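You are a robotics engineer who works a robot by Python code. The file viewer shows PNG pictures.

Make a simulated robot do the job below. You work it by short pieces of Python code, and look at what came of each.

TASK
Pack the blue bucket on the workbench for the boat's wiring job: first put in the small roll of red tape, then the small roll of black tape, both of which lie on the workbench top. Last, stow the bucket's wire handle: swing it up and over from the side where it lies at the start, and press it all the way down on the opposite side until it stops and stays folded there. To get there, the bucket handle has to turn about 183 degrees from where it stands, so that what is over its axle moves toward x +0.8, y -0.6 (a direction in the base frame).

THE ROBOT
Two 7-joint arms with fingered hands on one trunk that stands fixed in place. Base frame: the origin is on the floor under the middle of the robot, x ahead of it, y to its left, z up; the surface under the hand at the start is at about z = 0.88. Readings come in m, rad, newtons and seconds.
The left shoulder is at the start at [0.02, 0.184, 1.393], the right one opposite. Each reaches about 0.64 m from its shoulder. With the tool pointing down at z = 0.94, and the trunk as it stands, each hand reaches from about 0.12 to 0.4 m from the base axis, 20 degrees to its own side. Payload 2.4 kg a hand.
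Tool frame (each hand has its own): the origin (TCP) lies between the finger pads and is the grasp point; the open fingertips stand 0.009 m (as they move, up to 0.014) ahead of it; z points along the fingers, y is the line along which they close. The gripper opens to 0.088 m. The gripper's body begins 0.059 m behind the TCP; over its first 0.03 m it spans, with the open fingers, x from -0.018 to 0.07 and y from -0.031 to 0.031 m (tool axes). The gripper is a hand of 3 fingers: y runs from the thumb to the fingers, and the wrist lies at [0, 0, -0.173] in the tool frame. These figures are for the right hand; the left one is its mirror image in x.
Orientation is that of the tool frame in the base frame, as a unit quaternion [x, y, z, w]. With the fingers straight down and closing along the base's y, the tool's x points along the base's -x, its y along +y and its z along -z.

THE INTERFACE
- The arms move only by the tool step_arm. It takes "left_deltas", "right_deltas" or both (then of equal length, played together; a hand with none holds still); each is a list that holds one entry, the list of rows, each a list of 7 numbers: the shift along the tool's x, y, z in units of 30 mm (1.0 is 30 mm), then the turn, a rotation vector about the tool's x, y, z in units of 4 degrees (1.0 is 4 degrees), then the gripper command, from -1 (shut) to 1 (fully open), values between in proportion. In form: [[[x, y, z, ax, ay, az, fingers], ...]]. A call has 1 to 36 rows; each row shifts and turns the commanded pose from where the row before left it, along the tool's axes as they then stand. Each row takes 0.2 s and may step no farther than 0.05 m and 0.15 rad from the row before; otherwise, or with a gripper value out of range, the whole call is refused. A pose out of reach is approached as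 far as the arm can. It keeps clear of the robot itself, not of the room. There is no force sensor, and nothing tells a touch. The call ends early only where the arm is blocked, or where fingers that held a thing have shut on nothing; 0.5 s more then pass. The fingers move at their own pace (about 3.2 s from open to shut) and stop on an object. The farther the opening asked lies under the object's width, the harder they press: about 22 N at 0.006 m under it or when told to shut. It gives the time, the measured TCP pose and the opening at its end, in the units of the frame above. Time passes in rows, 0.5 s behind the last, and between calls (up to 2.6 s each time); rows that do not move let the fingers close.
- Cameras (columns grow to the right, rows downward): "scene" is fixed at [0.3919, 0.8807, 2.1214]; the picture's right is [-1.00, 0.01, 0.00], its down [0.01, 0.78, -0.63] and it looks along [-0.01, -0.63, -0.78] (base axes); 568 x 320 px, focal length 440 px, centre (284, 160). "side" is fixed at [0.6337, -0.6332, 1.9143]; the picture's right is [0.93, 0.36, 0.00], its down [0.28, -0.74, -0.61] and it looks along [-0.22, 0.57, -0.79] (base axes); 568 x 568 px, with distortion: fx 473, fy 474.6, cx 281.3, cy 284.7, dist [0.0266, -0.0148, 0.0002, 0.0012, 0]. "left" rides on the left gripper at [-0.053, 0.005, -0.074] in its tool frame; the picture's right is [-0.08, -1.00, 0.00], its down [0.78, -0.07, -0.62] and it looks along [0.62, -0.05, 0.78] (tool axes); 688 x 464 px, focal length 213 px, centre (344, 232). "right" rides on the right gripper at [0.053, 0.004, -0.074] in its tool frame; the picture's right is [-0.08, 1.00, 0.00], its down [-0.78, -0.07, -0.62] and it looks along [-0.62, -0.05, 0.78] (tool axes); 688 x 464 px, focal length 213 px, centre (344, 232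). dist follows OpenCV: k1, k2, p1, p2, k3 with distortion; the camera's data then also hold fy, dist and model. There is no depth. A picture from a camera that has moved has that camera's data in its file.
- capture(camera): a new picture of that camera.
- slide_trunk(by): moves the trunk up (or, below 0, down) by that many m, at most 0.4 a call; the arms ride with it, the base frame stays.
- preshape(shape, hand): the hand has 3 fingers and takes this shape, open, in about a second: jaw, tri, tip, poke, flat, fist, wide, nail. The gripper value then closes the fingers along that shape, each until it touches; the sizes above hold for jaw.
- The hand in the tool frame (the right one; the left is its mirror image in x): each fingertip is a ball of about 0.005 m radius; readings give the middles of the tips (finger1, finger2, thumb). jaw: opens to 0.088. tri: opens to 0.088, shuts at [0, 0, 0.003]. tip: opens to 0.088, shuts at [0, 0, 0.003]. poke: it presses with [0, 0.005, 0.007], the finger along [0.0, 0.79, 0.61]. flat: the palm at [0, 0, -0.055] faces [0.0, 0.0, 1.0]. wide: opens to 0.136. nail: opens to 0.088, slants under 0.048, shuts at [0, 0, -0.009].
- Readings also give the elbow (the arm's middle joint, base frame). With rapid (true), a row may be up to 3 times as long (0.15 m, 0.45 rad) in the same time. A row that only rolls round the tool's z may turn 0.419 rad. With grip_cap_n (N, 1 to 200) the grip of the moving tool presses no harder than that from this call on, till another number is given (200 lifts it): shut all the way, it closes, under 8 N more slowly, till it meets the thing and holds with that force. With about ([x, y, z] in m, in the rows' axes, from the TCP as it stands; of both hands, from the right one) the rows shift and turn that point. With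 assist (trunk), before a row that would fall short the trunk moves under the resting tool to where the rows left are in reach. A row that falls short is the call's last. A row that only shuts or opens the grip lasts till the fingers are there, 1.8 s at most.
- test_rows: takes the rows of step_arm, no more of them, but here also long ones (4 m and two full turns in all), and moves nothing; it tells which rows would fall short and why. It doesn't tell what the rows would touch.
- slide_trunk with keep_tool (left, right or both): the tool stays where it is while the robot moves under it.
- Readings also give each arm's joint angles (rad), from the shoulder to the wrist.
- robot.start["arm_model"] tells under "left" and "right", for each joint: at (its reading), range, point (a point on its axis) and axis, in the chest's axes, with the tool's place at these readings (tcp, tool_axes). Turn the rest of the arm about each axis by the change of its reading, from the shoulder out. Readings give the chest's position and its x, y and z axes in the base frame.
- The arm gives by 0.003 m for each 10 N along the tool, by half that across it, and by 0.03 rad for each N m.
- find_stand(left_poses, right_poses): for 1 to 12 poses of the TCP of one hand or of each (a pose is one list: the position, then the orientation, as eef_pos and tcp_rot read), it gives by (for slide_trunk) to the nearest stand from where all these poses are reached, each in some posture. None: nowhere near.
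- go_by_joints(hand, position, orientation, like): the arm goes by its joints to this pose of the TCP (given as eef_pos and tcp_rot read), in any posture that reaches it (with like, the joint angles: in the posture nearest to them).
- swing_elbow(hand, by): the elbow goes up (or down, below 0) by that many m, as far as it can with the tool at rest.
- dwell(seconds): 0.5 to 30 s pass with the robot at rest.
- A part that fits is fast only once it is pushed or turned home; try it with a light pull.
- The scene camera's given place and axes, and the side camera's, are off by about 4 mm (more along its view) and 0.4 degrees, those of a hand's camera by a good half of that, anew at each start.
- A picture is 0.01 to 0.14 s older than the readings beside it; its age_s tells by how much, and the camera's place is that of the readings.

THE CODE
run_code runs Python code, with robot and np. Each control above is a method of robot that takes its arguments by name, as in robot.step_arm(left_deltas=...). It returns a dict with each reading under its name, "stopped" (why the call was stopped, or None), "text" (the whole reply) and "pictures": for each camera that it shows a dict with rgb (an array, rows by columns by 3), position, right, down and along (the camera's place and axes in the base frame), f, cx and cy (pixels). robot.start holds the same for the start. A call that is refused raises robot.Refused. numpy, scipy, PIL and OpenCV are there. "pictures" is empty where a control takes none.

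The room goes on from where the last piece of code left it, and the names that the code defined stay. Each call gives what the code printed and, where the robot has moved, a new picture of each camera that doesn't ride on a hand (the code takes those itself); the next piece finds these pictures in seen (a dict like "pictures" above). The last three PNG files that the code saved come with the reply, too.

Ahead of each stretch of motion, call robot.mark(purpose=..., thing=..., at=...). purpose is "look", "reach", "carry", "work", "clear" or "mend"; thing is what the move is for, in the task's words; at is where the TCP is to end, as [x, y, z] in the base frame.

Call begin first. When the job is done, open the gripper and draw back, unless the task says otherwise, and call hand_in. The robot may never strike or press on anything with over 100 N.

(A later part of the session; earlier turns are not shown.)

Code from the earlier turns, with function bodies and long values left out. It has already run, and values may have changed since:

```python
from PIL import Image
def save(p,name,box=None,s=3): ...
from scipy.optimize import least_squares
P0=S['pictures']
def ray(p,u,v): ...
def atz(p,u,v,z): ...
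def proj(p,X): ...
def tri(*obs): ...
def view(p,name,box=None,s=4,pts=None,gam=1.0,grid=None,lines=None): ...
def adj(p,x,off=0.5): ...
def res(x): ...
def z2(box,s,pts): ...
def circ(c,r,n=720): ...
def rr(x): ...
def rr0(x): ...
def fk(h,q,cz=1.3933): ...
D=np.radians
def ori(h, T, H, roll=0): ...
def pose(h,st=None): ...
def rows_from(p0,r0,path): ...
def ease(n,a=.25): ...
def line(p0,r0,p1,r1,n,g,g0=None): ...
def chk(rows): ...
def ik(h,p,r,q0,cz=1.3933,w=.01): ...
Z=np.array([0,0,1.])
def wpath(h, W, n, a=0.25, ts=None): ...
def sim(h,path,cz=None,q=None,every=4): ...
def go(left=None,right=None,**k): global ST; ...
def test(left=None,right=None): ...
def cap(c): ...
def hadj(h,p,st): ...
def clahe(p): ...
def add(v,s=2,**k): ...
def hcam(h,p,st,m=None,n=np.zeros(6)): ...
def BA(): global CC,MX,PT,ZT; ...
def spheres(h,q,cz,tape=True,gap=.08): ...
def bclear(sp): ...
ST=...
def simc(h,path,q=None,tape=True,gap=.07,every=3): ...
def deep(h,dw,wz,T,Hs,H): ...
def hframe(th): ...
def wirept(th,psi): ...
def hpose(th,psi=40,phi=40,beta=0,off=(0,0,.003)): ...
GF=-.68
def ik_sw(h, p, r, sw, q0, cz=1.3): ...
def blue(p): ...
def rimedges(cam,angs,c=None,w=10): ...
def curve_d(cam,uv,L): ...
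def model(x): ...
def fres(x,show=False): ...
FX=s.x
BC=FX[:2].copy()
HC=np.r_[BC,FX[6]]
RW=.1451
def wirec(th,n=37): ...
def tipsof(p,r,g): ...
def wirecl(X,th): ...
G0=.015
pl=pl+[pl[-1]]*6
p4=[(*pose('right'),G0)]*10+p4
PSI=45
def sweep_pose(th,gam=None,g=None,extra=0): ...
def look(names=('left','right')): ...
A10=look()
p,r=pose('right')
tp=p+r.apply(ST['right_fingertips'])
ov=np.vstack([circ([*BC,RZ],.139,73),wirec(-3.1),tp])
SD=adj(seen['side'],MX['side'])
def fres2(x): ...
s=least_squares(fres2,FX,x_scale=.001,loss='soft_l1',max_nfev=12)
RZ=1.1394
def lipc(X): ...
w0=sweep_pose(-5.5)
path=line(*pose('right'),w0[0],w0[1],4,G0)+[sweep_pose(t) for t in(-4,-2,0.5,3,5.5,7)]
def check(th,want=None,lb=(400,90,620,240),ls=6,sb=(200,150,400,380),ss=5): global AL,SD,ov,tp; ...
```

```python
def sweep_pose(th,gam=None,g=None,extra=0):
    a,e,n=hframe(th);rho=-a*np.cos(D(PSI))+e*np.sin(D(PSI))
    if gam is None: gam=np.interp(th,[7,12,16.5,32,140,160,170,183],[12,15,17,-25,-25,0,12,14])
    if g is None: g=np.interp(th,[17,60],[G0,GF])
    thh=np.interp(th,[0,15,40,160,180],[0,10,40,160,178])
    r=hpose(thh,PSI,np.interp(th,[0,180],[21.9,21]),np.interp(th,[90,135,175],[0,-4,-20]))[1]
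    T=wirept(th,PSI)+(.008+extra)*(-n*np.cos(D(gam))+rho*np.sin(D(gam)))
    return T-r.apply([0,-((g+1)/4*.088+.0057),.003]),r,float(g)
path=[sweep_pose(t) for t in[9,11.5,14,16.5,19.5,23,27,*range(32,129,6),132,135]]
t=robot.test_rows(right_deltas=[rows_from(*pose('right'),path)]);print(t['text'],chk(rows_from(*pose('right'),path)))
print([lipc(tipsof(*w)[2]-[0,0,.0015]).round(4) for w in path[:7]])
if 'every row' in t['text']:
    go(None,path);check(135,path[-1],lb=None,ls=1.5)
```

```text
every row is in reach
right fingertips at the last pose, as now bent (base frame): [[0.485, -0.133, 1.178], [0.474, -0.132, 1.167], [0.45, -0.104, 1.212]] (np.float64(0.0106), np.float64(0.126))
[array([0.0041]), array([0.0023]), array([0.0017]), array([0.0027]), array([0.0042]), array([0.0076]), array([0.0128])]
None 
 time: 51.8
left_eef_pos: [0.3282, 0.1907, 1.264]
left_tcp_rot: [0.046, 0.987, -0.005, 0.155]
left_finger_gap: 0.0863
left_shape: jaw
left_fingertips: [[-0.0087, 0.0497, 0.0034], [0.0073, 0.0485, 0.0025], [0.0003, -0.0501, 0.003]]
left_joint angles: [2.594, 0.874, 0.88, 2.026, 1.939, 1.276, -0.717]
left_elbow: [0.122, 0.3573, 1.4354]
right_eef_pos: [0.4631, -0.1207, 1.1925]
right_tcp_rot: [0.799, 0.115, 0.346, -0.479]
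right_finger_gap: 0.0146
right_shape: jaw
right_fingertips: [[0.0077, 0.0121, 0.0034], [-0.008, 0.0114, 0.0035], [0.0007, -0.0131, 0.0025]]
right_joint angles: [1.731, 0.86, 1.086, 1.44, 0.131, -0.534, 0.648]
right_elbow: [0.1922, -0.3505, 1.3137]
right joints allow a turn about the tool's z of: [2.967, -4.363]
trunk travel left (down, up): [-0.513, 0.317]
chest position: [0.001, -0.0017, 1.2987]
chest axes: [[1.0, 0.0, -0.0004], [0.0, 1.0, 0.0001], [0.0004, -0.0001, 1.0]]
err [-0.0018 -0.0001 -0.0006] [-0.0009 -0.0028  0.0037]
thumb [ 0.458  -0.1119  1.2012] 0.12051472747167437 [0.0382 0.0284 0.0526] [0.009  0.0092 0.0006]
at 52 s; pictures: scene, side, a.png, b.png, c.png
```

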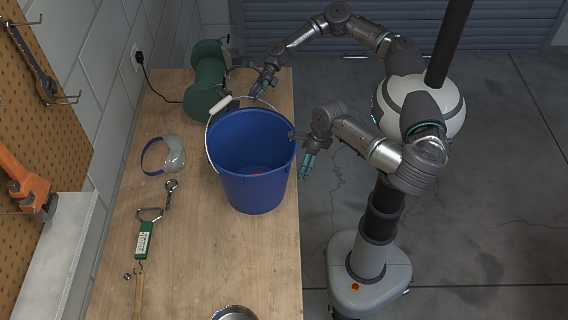

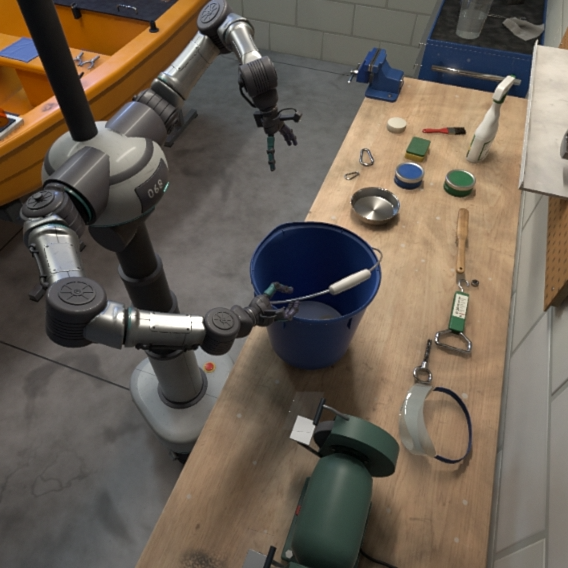

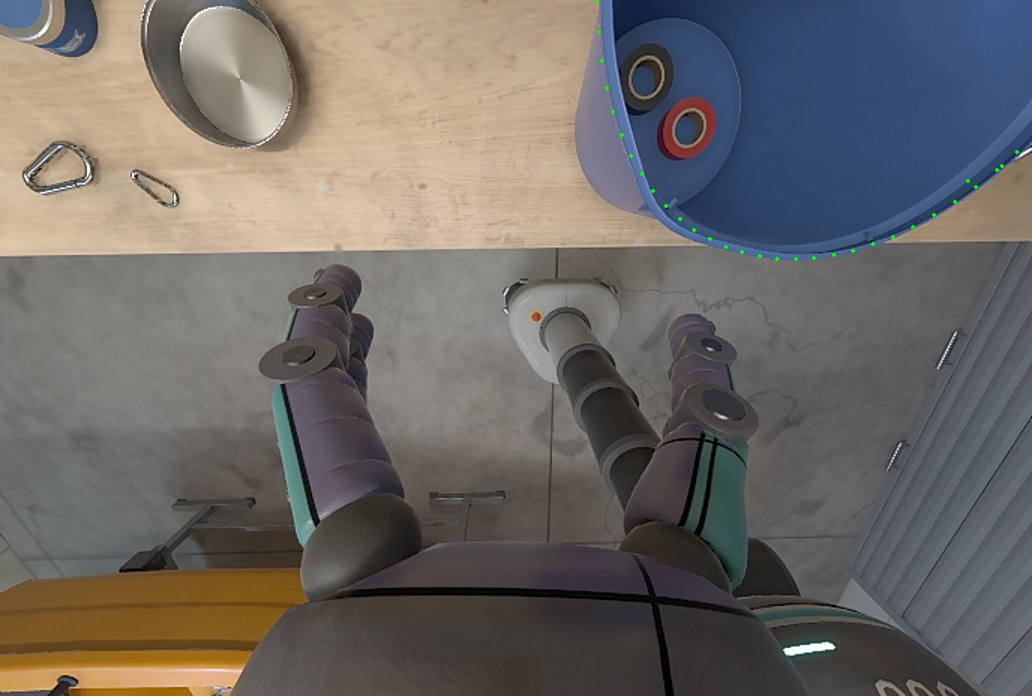

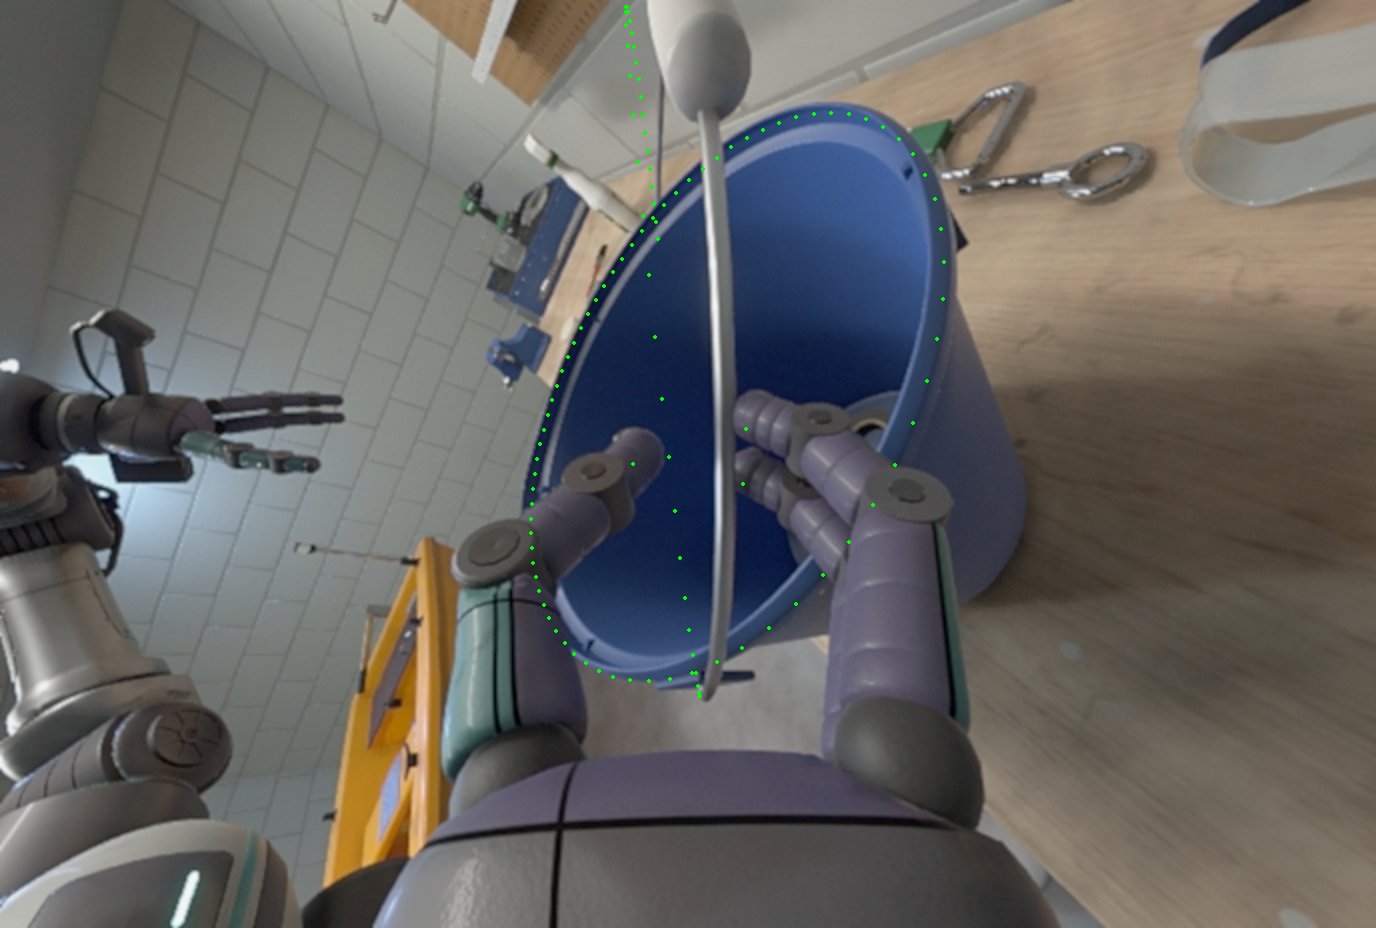

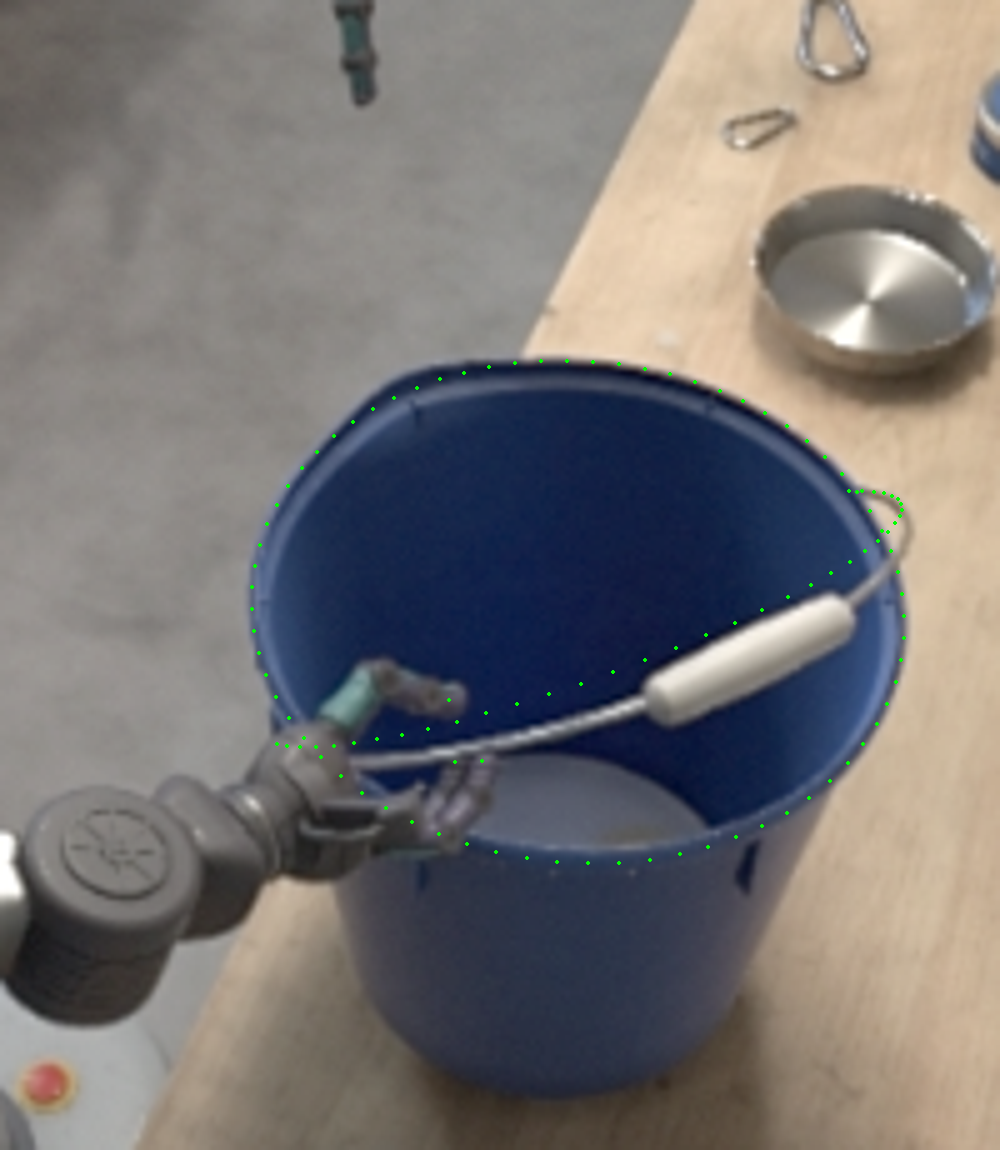

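```python
def fit_th(obsl,t0):
    f=lambda x:np.concatenate([curve_d(c,uv,wirec(x[0],800)[sl]) for c,uv,sl in obsl])
    s=least_squares(f,[t0],diff_step=1e-3);return s.x[0],(s.fun*1e3).round(1)
print(fit_th([(AL['right'],z2((0,0),2,[(710,130),(718,260),(725,400),(724,560)]),slice(0,400))],140))
print(fit_th([(SD,z2((200,150),5,[(420,757),(520,742),(630,710)]),slice(0,400))],140))
a,e,n=hframe(141.5)
for t in tp:
    d=t-HC;print(np.degrees(np.arctan2(d@e,-d@a)),np.hypot(d@e,d@a)-RW,d@n)
YT=(GF+1)/4*.088+.0057
def lower_pose(th):
    a,e,n=hframe(th);ps=41.5;rho=-a*np.cos(D(ps))+e*np.sin(D(ps))
    gam=np.interp(th,[141,150,162,168,175,183],[-25,-15,18,16,10,8])
    r=hpose(th-6,PSI,np.interp(th,[141,180],[21.2,19]),np.interp(th,[141,167,183],[-4,-8,-11]))[1]
    T=wirept(th,ps)+.008*(n*np.cos(D(gam))+rho*np.sin(D(gam)))
    return T-r.apply([-.008,YT,.0035]),r,GF
def press_pose(th,gam=13):
    a,e,n=hframe(th);ps=44.5;rho=-a*np.cos(D(ps))+e*np.sin(D(ps))
    r=hpose(178,PSI,19,-13)[1]
    T=wirept(th,ps)+.008*(-n*np.cos(D(gam))+rho*np.sin(D(gam)))
    return T-r.apply([0,-YT,.003]),r,GF
ths=[143,147,152,157,161,164.5,168,171.5,175,178.5,182]
path=[lower_pose(t) for t in ths]+[press_pose(178.5),press_pose(179.5)]
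for th,w in zip(ths+[183,183],path):
    t=tipsof(*w);print(th,w[0],'r',np.linalg.norm(t[:,:2]-BC,axis=1),'z',t[:,2],'lip',(lipc(t)*1e3).round(1),'wire',(wirecl(t,th)*1e3).round(1),np.degrees(np.arctan2(*(t[1,:2]-BC)[::-1])).round(1))
test(None,path+[press_pose(185)]);q=sim('right',path+[press_pose(185)]);print(spheres('right',q,1.3,False,.014)[22:34])
```

```text
(np.float64(141.78265962864398), array([-0.2, -0.4,  0.2,  0.6]))
(np.float64(141.82848779589835), array([-0. ,  0.4, -0.3]))
47.19332776556577 0.0019041223445445399 0.004834698153281582
41.4742167353641 -0.00442329736905589 0.0058735024921886874
43.98339669866983 -0.0038093472557126085 -0.01939404710804924
143 [ 0.4646 -0.123   1.1909] r [0.1353 0.1328 0.1223] z [1.1858 1.1757 1.199 ] lip [35.8 25.6 50.1] wire [-1.4  0.  10.9] -93.3
147 [ 0.468  -0.1263  1.1854] r [0.1387 0.1355 0.1256] z [1.1794 1.17   1.1941] lip [29.6 19.9 44.7] wire [-0.9  0.  10.6] -92.1
152 [ 0.4719 -0.1306  1.1781] r [0.1431 0.139  0.1299] z [1.1711 1.1627 1.1875] lip [22.2 13.1 37.6] wire [ 0.1  0.  10.2] -90.9
157 [ 0.4753 -0.1351  1.1707] r [0.1476 0.1427 0.1347] z [1.1626 1.1553 1.1807] lip [16.1  7.4 30.6] wire [ 1.5  0.  10. ] -89.9
161 [ 0.4775 -0.1383  1.1647] r [0.1507 0.1454 0.1383] z [1.1557 1.1494 1.1752] lip [12.6  4.4 25.3] wire [ 2.6  0.  10.2] -89.4
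164.5 [ 0.4792 -0.1399  1.1588] r [0.1522 0.1465 0.1403] z [1.1492 1.1437 1.1696] lip [ 9.9  2.4 20.2] wire [ 2.8  0.  10.3] -89.0
168 [ 0.4807 -0.1409  1.1527] r [0.153  0.147  0.1416] z [1.1424 1.1377 1.1638] lip [ 8.5  2.3 14.8] wire [ 2.7  0.  10.2] -88.7
171.5 [ 0.4819 -0.1413  1.1463] r [0.1533 0.147  0.1425] z [1.1354 1.1316 1.1577] lip [8.9 4.3 9.4] wire [ 2.5  0.  10. ] -88.5
175 [ 0.4828 -0.1415  1.14  ] r [0.1533 0.1467 0.1431] z [1.1284 1.1255 1.1515] lip [11.4  8.   4.4] wire [2.3 0.  9.9] -88.5
178.5 [ 0.4834 -0.1418  1.1337] r [0.1532 0.1465 0.1438] z [1.1215 1.1196 1.1453] lip [15.5 12.7  0.7] wire [2.2 0.  9.8] -88.5
182 [ 0.4837 -0.1417  1.1273] r [0.1528 0.146  0.1441] z [1.1147 1.1136 1.1391] lip [20.3 17.7 -0.6] wire [2.2 0.  9.8] -88.7
183 [ 0.4833 -0.1445  1.1237] r [0.1556 0.1489 0.1467] z [1.1108 1.1103 1.1354] lip [25.1 22.   2.5] wire [5.7 2.4 7.9] -89.0
183 [ 0.4834 -0.1446  1.122 ] r [0.1557 0.149  0.1468] z [1.109  1.1085 1.1336] lip [26.6 23.6  3.3] wire [6.9 4.1 6.1] -89.0
[(np.float64(0.0099), np.float64(0.084))] every row is in reach
right fingertips at the last pose, as now bent (base frame): [[0.492, -0.149, 1.099], [0.477, -0.142, 1.099], [0.486, -0.14, 1.124]]
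right 3 [ 0.4753 -0.1351  1.1707] [ 1.6298  0.8006  1.0889  1.2366  0.2415 -0.7124  0.7782] 0.0 0.0 [ 0.2041 -0.3397  1.2977]
right 7 [ 0.4819 -0.1413  1.1463] [ 1.5264  0.7211  1.0842  1.0391  0.3292 -0.8666  0.9211] 0.0 0.0 [ 0.2147 -0.3247  1.2781]
right 11 [ 0.4833 -0.1445  1.1237] [ 1.4587  0.6459  1.0528  0.877   0.3715 -0.9818  1.09  ] 0.0 0.0 [ 0.2225 -0.31    1.2632]
right 13 [ 0.4837 -0.1448  1.1121] [ 1.4165  0.6191  1.0609  0.8178  0.3799 -1.0081  1.0723] 0.0 0.0 [ 0.2241 -0.3044  1.2544]
[[ 0.4318 -0.3006  1.1716  0.034 ]
 [ 0.412  -0.3019  1.1369  0.034 ]
 [ 0.4267 -0.2894  1.1511  0.032 ]
 [ 0.4327 -0.2741  1.1471  0.032 ]
 [ 0.4388 -0.2587  1.1431  0.032 ]
 [ 0.4449 -0.2433  1.1391  0.032 ]
 [ 0.4509 -0.228   1.1351  0.032 ]
 [ 0.457  -0.2126  1.131   0.032 ]
 [ 0.5126 -0.235   1.1333  0.015 ]
 [ 0.4947 -0.2532  1.1386  0.01  ]
 [ 0.4878 -0.2297  1.1334  0.012 ]
 [ 0.4236 -0.2154  1.1336  0.022 ]]
at 52 s; pictures: scene, side
```

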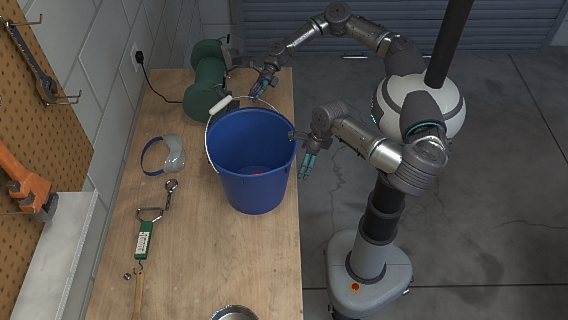

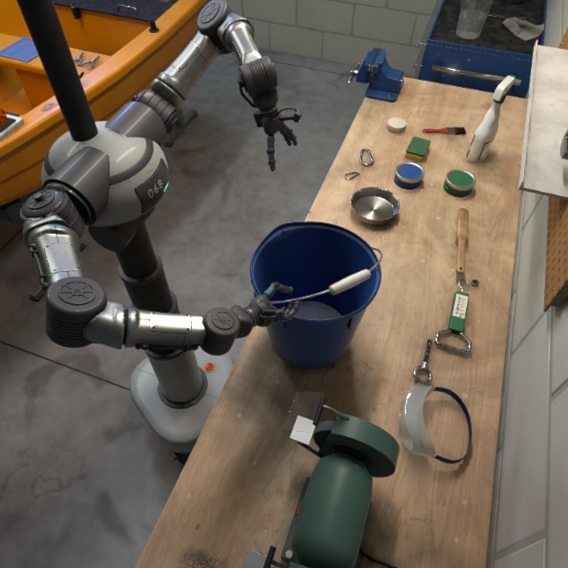

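```python
def lower_pose(th):
    a,e,n=hframe(th);ps=41.5;rho=-a*np.cos(D(ps))+e*np.sin(D(ps))
    gam=np.interp(th,[141,150,162,168,175,183],[-25,-15,18,15,12,15])
    r=hpose(th-np.interp(th,[141,182],[6,2]),PSI,np.interp(th,[141,180],[21.2,19]),np.interp(th,[141,183],[-4,-5]))[1]
    T=wirept(th,ps)+.008*(n*np.cos(D(gam))+rho*np.sin(D(gam)))
    return T-r.apply([-.008,YT,.0035]),r,GF
def press_pose(th,gam=13):
    a,e,n=hframe(th);ps=44.5;rho=-a*np.cos(D(ps))+e*np.sin(D(ps))
    r=hpose(180,PSI,19,-5)[1]
    T=wirept(th,ps)+.008*(-n*np.cos(D(gam))+rho*np.sin(D(gam)))
    return T-r.apply([0,-YT,.003]),r,GF
path=[lower_pose(t) for t in ths]+[press_pose(178.5,16),press_pose(179.5)]
m=9
for th,w in zip(ths+[183,183],path):
    t=tipsof(*w);m=min(m,lipc(t).min());print(th,w[0],'r',np.linalg.norm(t[:,:2]-BC,axis=1),'lip',(lipc(t)*1e3).round(1),'wire',(wirecl(t,th)*1e3).round(1))
t=robot.test_rows(right_deltas=[rows_from(*pose('right'),path+[press_pose(186)])]);print(t['text']);sim('right',path+[press_pose(186)])
if 'every row' in t['text'] and m>.0015:
    go(None,path);check(183,path[-1],lb=None,ls=1.5,sb=(230,200,400,380),ss=7)
```

```text
143 [ 0.4646 -0.1231  1.1909] r [0.1353 0.1328 0.1225] lip [35.7 25.6 50.1] wire [-1.3  0.  10.9]
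147 [ 0.4681 -0.1266  1.1854] r [0.1388 0.1355 0.126 ] lip [29.5 19.9 44.8] wire [-0.7  0.  10.6]
152 [ 0.4721 -0.1311  1.1781] r [0.1432 0.139  0.1308] lip [22.  13.1 37.9] wire [ 0.3  0.  10.1]
157 [ 0.4754 -0.1358  1.1707] r [0.1477 0.1427 0.136 ] lip [15.9  7.4 31.1] wire [ 1.8  0.  10. ]
161 [ 0.4777 -0.1392  1.1646] r [0.1509 0.1454 0.1399] lip [12.4  4.4 25.9] wire [ 2.9  0.  10.3]
164.5 [ 0.4795 -0.1409  1.1587] r [0.1523 0.1464 0.1421] lip [ 9.7  2.3 20.9] wire [ 3.1  0.  10.4]
168 [ 0.481  -0.142   1.1524] r [0.1531 0.1468 0.1437] lip [ 8.4  2.1 15.7] wire [ 3.1  0.  10.3]
171.5 [ 0.4821 -0.1428  1.146 ] r [0.1535 0.147  0.1451] lip [ 9.3  4.4 10.9] wire [ 3.1  0.  10.2]
175 [ 0.483  -0.1433  1.1396] r [0.1537 0.147  0.1463] lip [12.1  8.2  6.7] wire [ 3.   0.  10.1]
178.5 [ 0.4836 -0.144   1.1332] r [0.1539 0.1471 0.1476] lip [16.5 12.9  4.1] wire [ 3.2  0.  10.1]
182 [ 0.4839 -0.1444  1.1268] r [0.1537 0.1469 0.1486] lip [21.6 17.9  3.8] wire [ 3.4  0.  10.2]
183 [ 0.4836 -0.143   1.1229] r [0.1523 0.1455 0.1471] lip [24.  20.9  3. ] wire [4.  2.  7.8]
183 [ 0.4837 -0.1427  1.1212] r [0.152  0.1452 0.1468] lip [25.3 22.4  3.3] wire [5.2 3.7 6.1]
every row is in reach
right fingertips at the last pose, as now bent (base frame): [[0.492, -0.145, 1.096], [0.478, -0.138, 1.097], [0.486, -0.14, 1.122]]
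right 3 [ 0.4754 -0.1358  1.1707] [ 1.5923  0.7896  1.1152  1.1879  0.2689 -0.7748  0.7711] 0.0 0.0 [ 0.2058 -0.3375  1.2915]
right 7 [ 0.4821 -0.1428  1.146 ] [ 1.453   0.692   1.1342  0.9391  0.3817 -0.9778  0.9184] 0.0 0.0 [ 0.2171 -0.3185  1.2646]
right 11 [ 0.4836 -0.143   1.1229] [ 1.3347  0.595   1.1507  0.7296  0.4566 -1.1223  1.0451] 0.0 0.0 [ 0.2236 -0.2984  1.2392]
right 13 [ 0.484  -0.1429  1.1095] [ 1.285   0.5464  1.157   0.6283  0.4639 -1.1702  1.0377] 0.0 0.0 [ 0.2256 -0.288   1.2278]
None 
 time: 54.7
left_eef_pos: [0.3281, 0.1908, 1.264]
left_tcp_rot: [0.046, 0.987, -0.005, 0.155]
left_finger_gap: 0.0863
left_shape: jaw
left_fingertips: [[-0.0087, 0.0497, 0.0034], [0.0073, 0.0485, 0.0025], [0.0003, -0.0501, 0.003]]
left_joint angles: [2.594, 0.874, 0.88, 2.026, 1.939, 1.276, -0.717]
left_elbow: [0.122, 0.3573, 1.4354]
right_eef_pos: [0.4851, -0.1449, 1.1208]
right_tcp_rot: [0.726, -0.136, 0.121, -0.663]
right_finger_gap: 0.0143
right_shape: jaw
right_fingertips: [[0.0076, 0.012, 0.0027], [-0.0077, 0.0124, 0.0035], [0.0007, -0.0131, 0.0025]]
right_joint angles: [1.335, 0.576, 1.126, 0.691, 0.475, -1.147, 1.052]
right_elbow: [0.2273, -0.2949, 1.2381]
right joints allow a turn about the tool's z of: [2.094, -4.363]
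trunk travel left (down, up): [-0.513, 0.317]
chest position: [0.0009, -0.0016, 1.2987]
chest axes: [[1.0, 0.0, -0.0003], [0.0, 1.0, 0.0], [0.0003, 0.0, 1.0]]
err [ 0.0014 -0.0022 -0.0004] [ 0.0042  0.0018 -0.0045]
thumb [ 0.4871 -0.1417  1.1336] 0.14983336937936167 [0.0264 0.0233 0.0061] [0.0066 0.0039 0.0069]
at 55 s; pictures: scene, side, a.png, b.png, c.png
```

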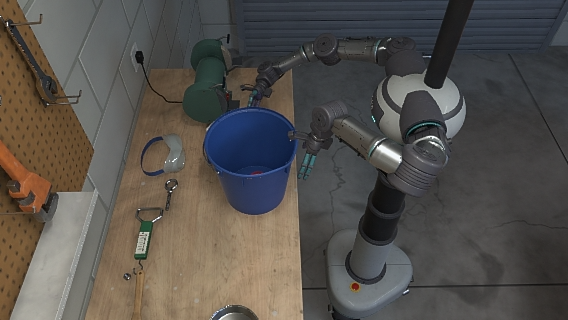

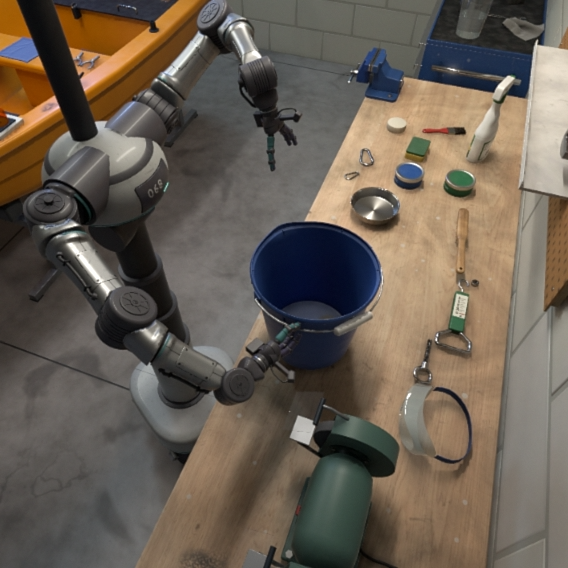

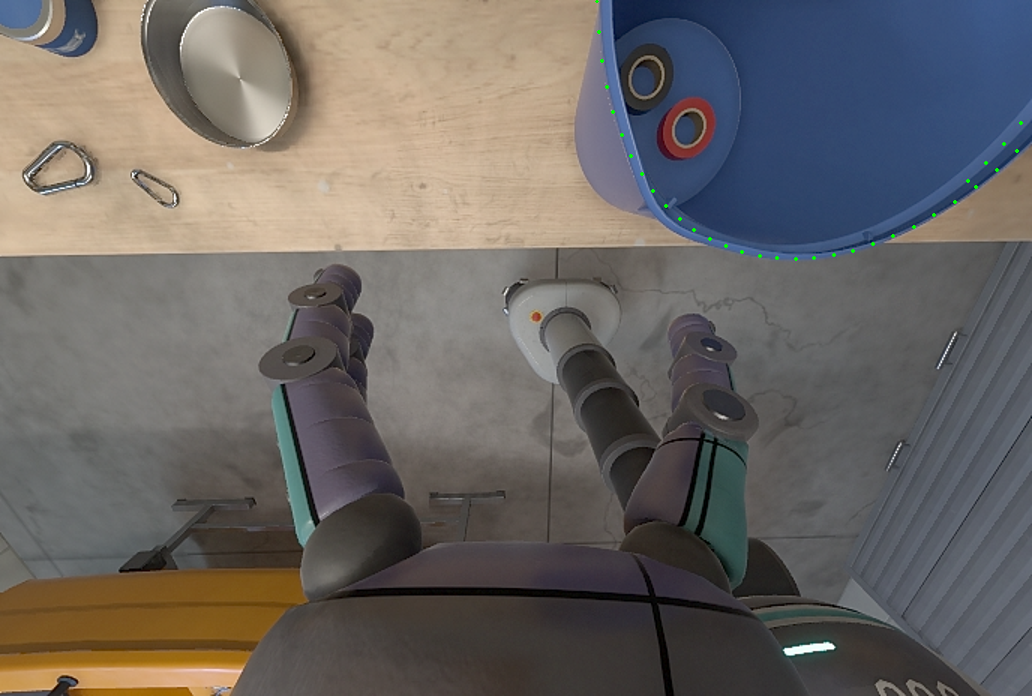

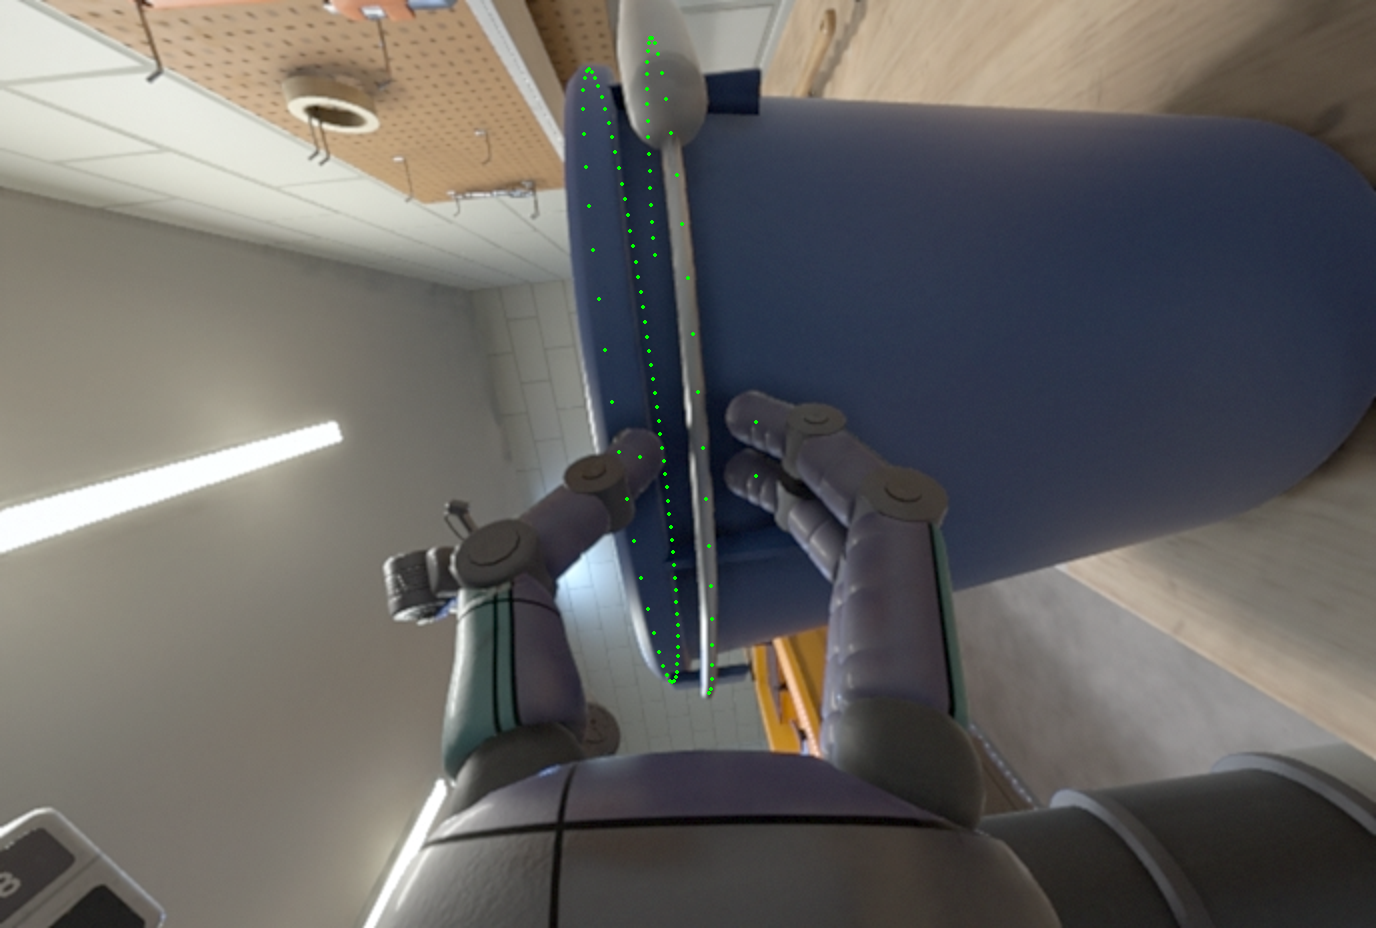

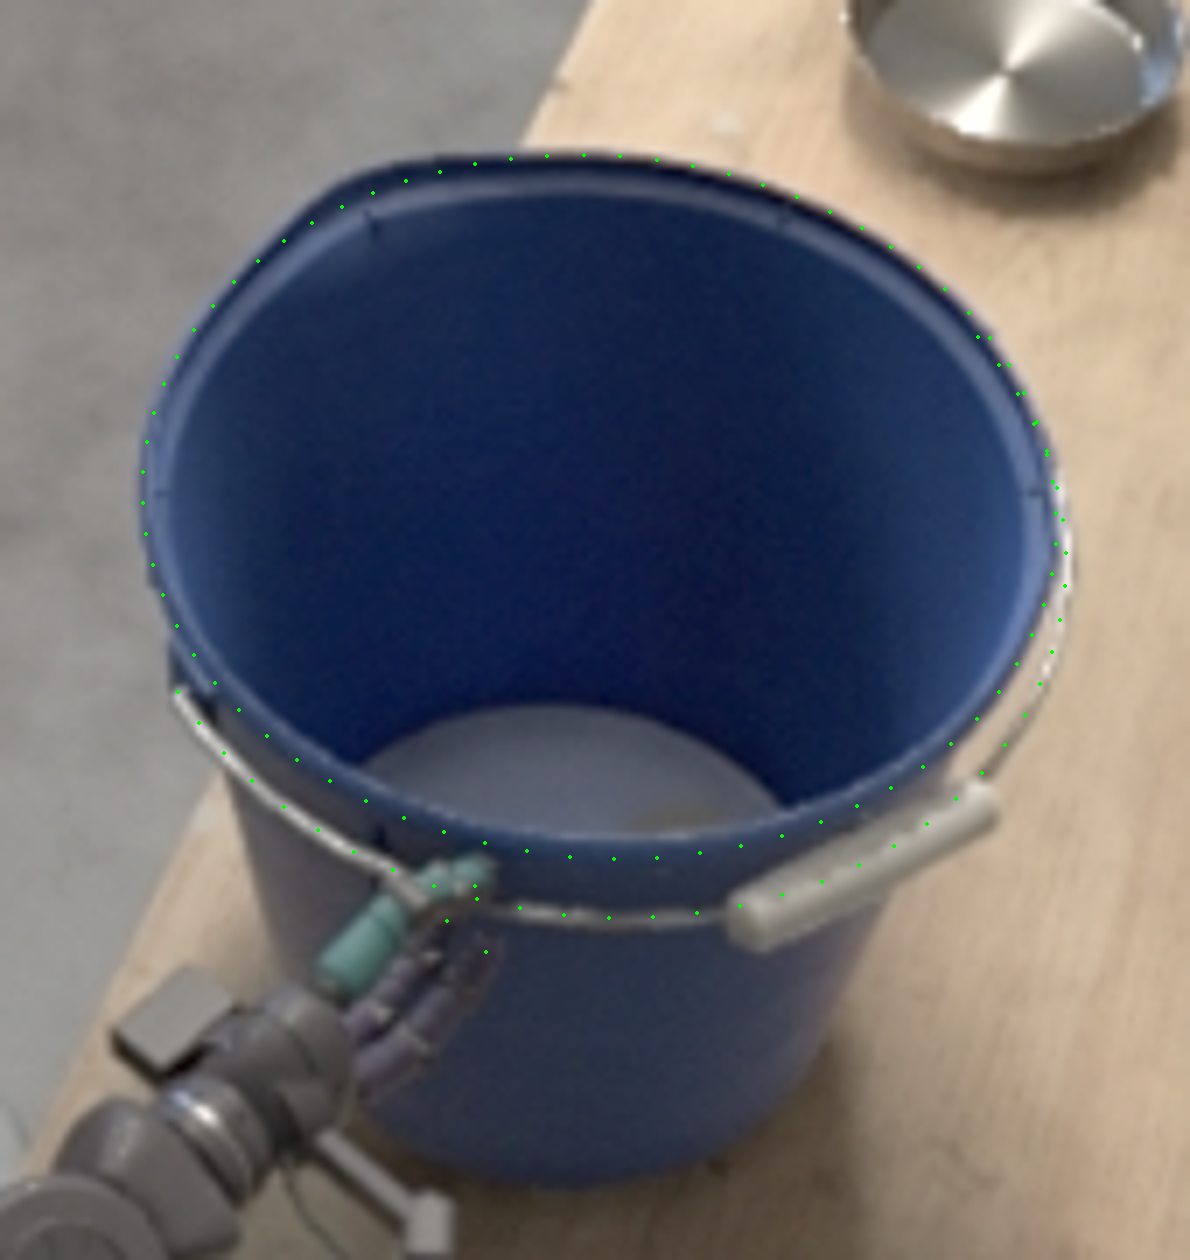

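```python
SDa=SD;Sa=ST;ALa=AL
w=press_pose(184.4,6)
path=line(*pose('right'),w[0],w[1],4,GF)
go(None,path);check(183,path[-1],lb=None,ls=1,sb=(230,200,400,380),ss=7)
```

```text
None 
 time: 55.8
left_eef_pos: [0.328, 0.1907, 1.2641]
left_tcp_rot: [0.046, 0.987, -0.004, 0.155]
left_finger_gap: 0.0863
left_shape: jaw
left_fingertips: [[-0.0087, 0.0497, 0.0034], [0.0073, 0.0485, 0.0025], [0.0003, -0.0501, 0.003]]
left_joint angles: [2.594, 0.874, 0.88, 2.026, 1.939, 1.276, -0.717]
left_elbow: [0.122, 0.3573, 1.4354]
right_eef_pos: [0.4843, -0.1412, 1.1124]
right_tcp_rot: [0.725, -0.135, 0.126, -0.663]
right_finger_gap: 0.0154
right_shape: jaw
right_fingertips: [[0.0076, 0.012, 0.0027], [-0.0077, 0.0124, 0.0035], [0.0002, -0.0139, 0.0034]]
right_joint angles: [1.309, 0.567, 1.136, 0.689, 0.485, -1.134, 1.019]
right_elbow: [0.2219, -0.2942, 1.233]
right joints allow a turn about the tool's z of: [2.094, -4.363]
trunk travel left (down, up): [-0.513, 0.317]
chest position: [0.0008, -0.0017, 1.2987]
chest axes: [[1.0, 0.0, -0.0002], [0.0, 1.0, 0.0], [0.0002, 0.0, 1.0]]
err [ 0.0004  0.0008 -0.0002] [ 0.0013 -0.0043  0.0033]
thumb [ 0.4861 -0.137   1.1259] 0.14498717625404184 [0.032  0.0302 0.0066] [ 0.0121  0.0122 -0.0016]
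at 56 s; pictures: scene, side, a.png, b.png, c.png
```

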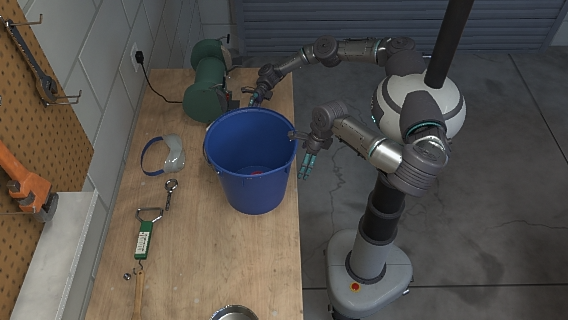

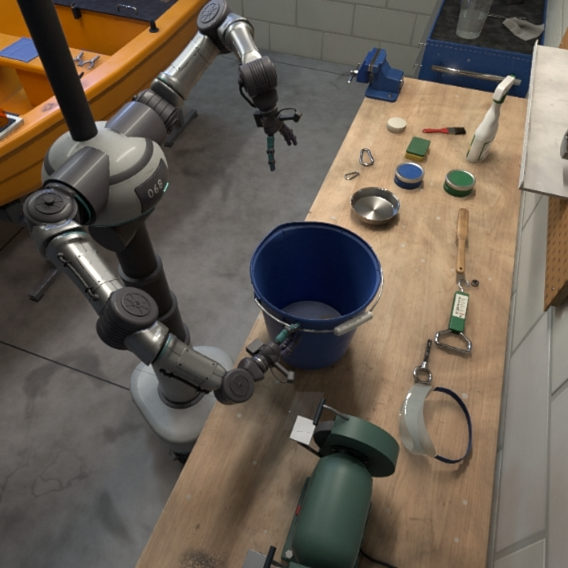

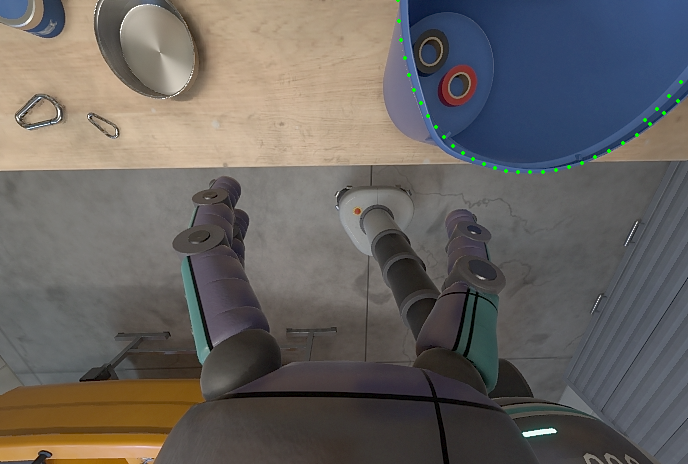

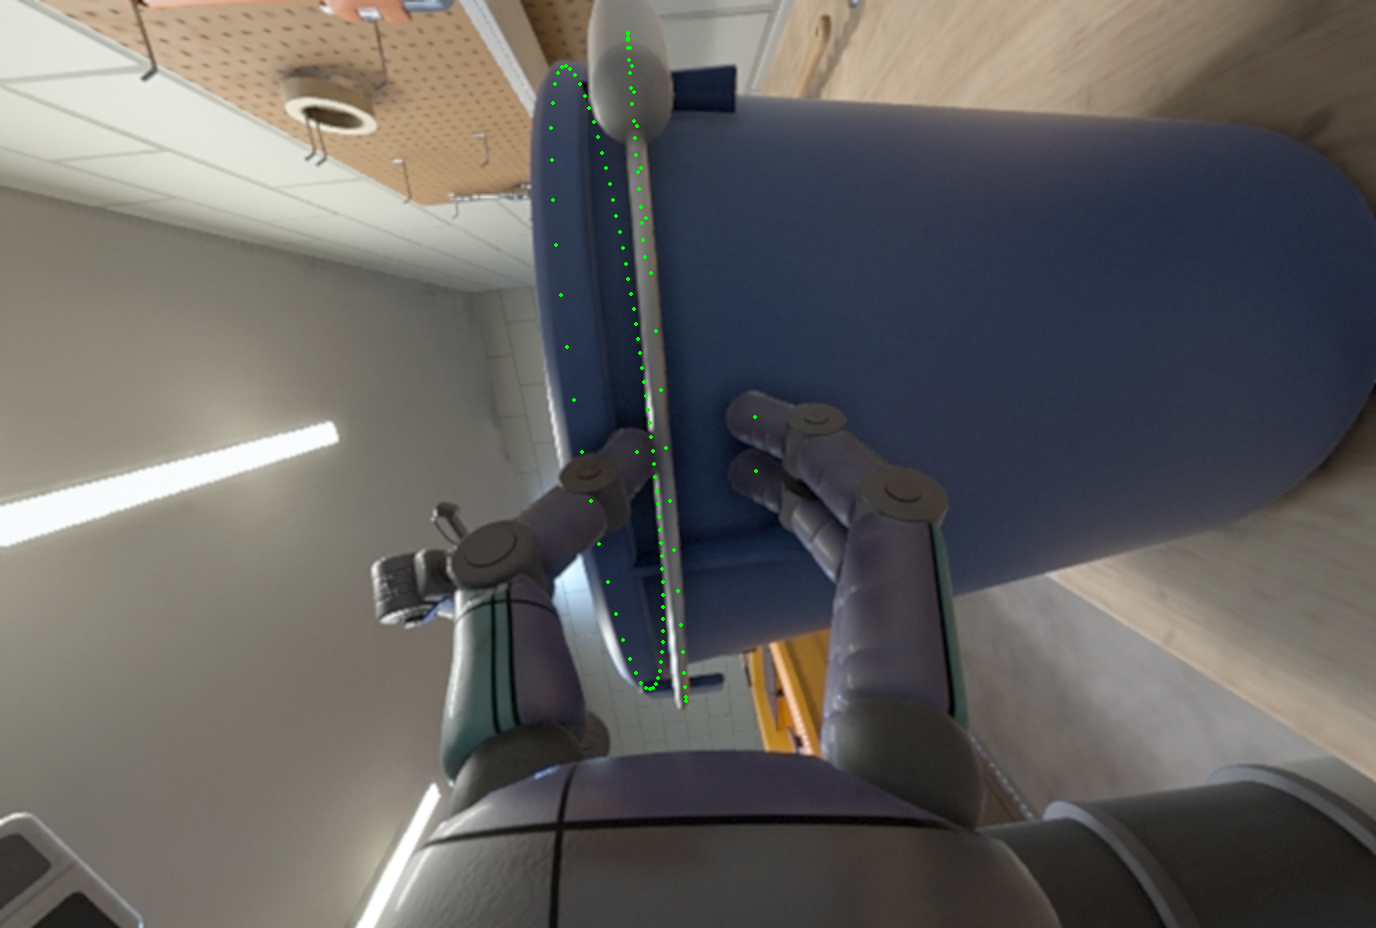

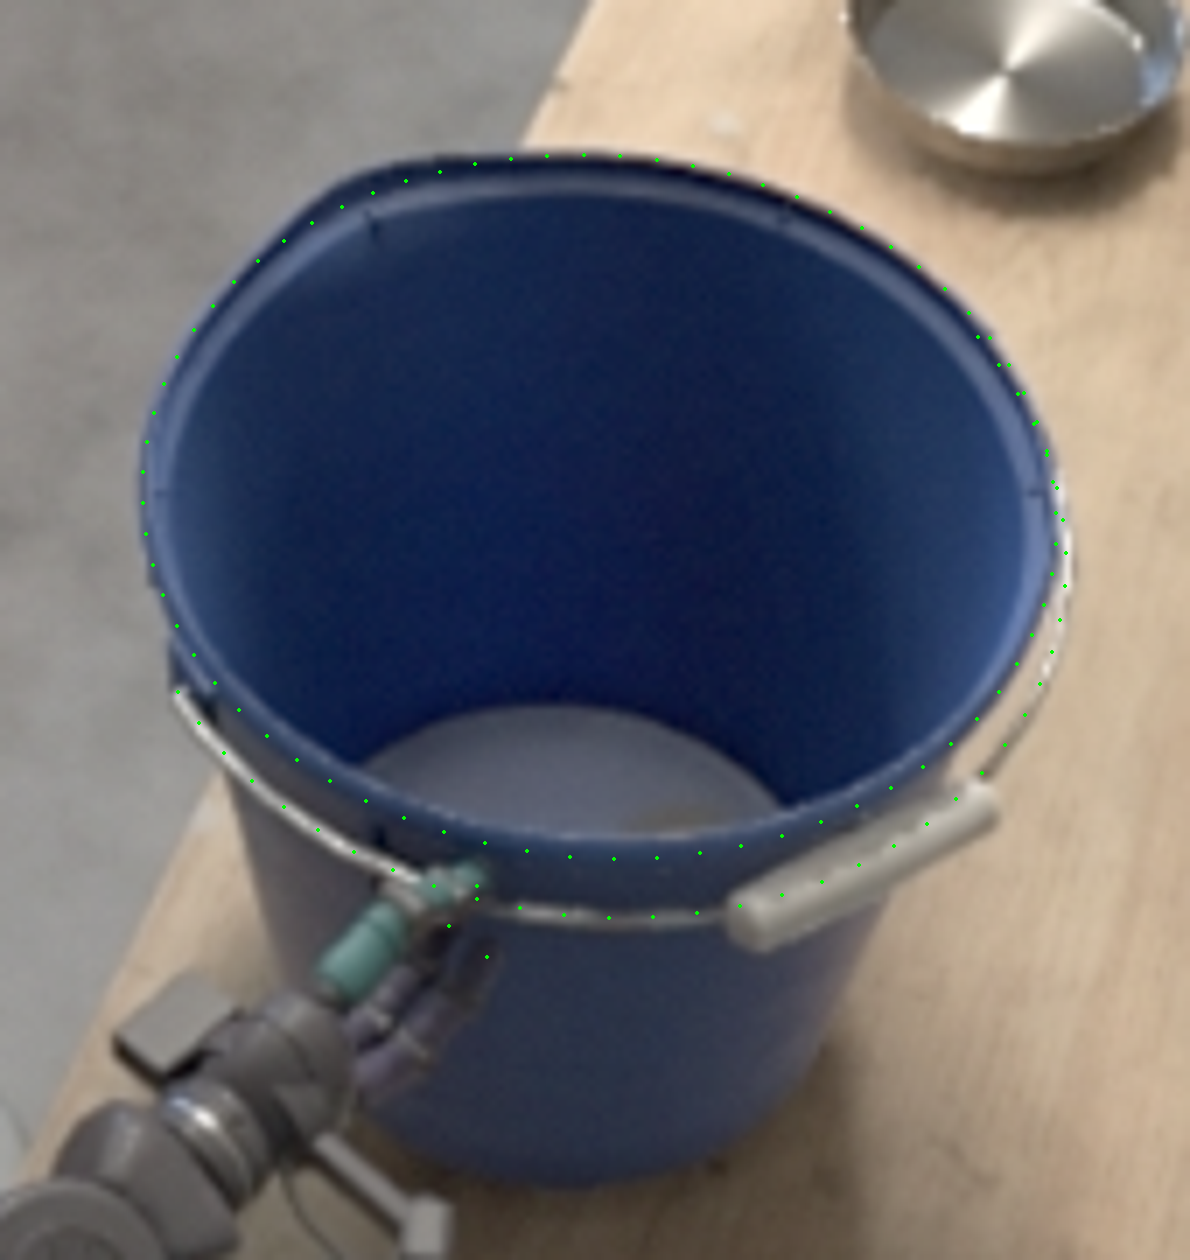

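```python
p,r=pose('right');zz=r.apply(Z)
end=np.array([.405,-.215,1.185])
mid=p+[-.008,-.024,.008]
path=[(p+[0,-.002,.0035],r,GF),(p+[-.002,-.010,.0055],r,GF),(mid,r,GF)]
fr=np.cumsum([1.2,1.3,1.3,1.3,1.3,1.3,1.2,1.1,.9,.7,.5,.3]);fr/=fr[-1]
path+=[(mid+(end-mid)*f,r,1) for f in fr]
t=robot.test_rows(right_deltas=[rows_from(p,r,path)]);print(t['text'])
if 'every row' in t['text']:
    robot.mark(purpose='clear',thing="the bucket's wire handle",at=[float(v) for v in end])
    go(None,path);check(183,path[-1],lb=None,ls=1,sb=(230,200,400,380),ss=7)
    sc=cap('scene')
    im=np.vstack([np.hstack([P0['side']['rgb'],SD['rgb']]),np.hstack([P0['scene']['rgb'],sc['rgb']]),np.pad(AL['left']['rgb'][:240],((0,0),(0,448),(0,0)))])
    Image.fromarray(im).save('a.png')
```

```text
every row is in reach
right fingertips at the last pose, as now bent (base frame): [[0.412, -0.216, 1.173], [0.397, -0.21, 1.173], [0.405, -0.211, 1.199]]
None 
 time: 59.2
left_eef_pos: [0.328, 0.1907, 1.2641]
left_tcp_rot: [0.046, 0.987, -0.005, 0.155]
left_finger_gap: 0.0863
left_shape: jaw
left_fingertips: [[-0.0087, 0.0497, 0.0034], [0.0073, 0.0485, 0.0025], [0.0003, -0.0501, 0.003]]
left_joint angles: [2.594, 0.874, 0.88, 2.026, 1.939, 1.276, -0.717]
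left_elbow: [0.122, 0.3573, 1.4354]
right_eef_pos: [0.4046, -0.2141, 1.1842]
right_tcp_rot: [0.726, -0.135, 0.126, -0.663]
right_finger_gap: 0.0878
right_shape: jaw
right_fingertips: [[0.0076, 0.0491, 0.0041], [-0.0075, 0.0494, 0.0044], [0.0005, -0.0495, 0.0028]]
right_joint angles: [1.655, 1.141, 1.018, 1.398, 0.328, -1.004, 1.075]
right_elbow: [0.1431, -0.3908, 1.2971]
right joints allow a turn about the tool's z of: [2.269, -4.538]
trunk travel left (down, up): [-0.513, 0.317]
chest position: [0.0008, -0.0016, 1.2987]
chest axes: [[1.0, 0.0, -0.0002], [0.0, 1.0, 0.0], [0.0002, 0.0, 1.0]]
err [-0.0004  0.0009 -0.0008] [0.0013 0.0003 0.0003]
thumb [ 0.4075 -0.2075  1.2333] 0.22499679615138315 [0.0885 0.0872 0.12  ] [0.0811 0.0797 0.1289]
at 59 s; pictures: scene, side, b.png, c.png, a.png
```

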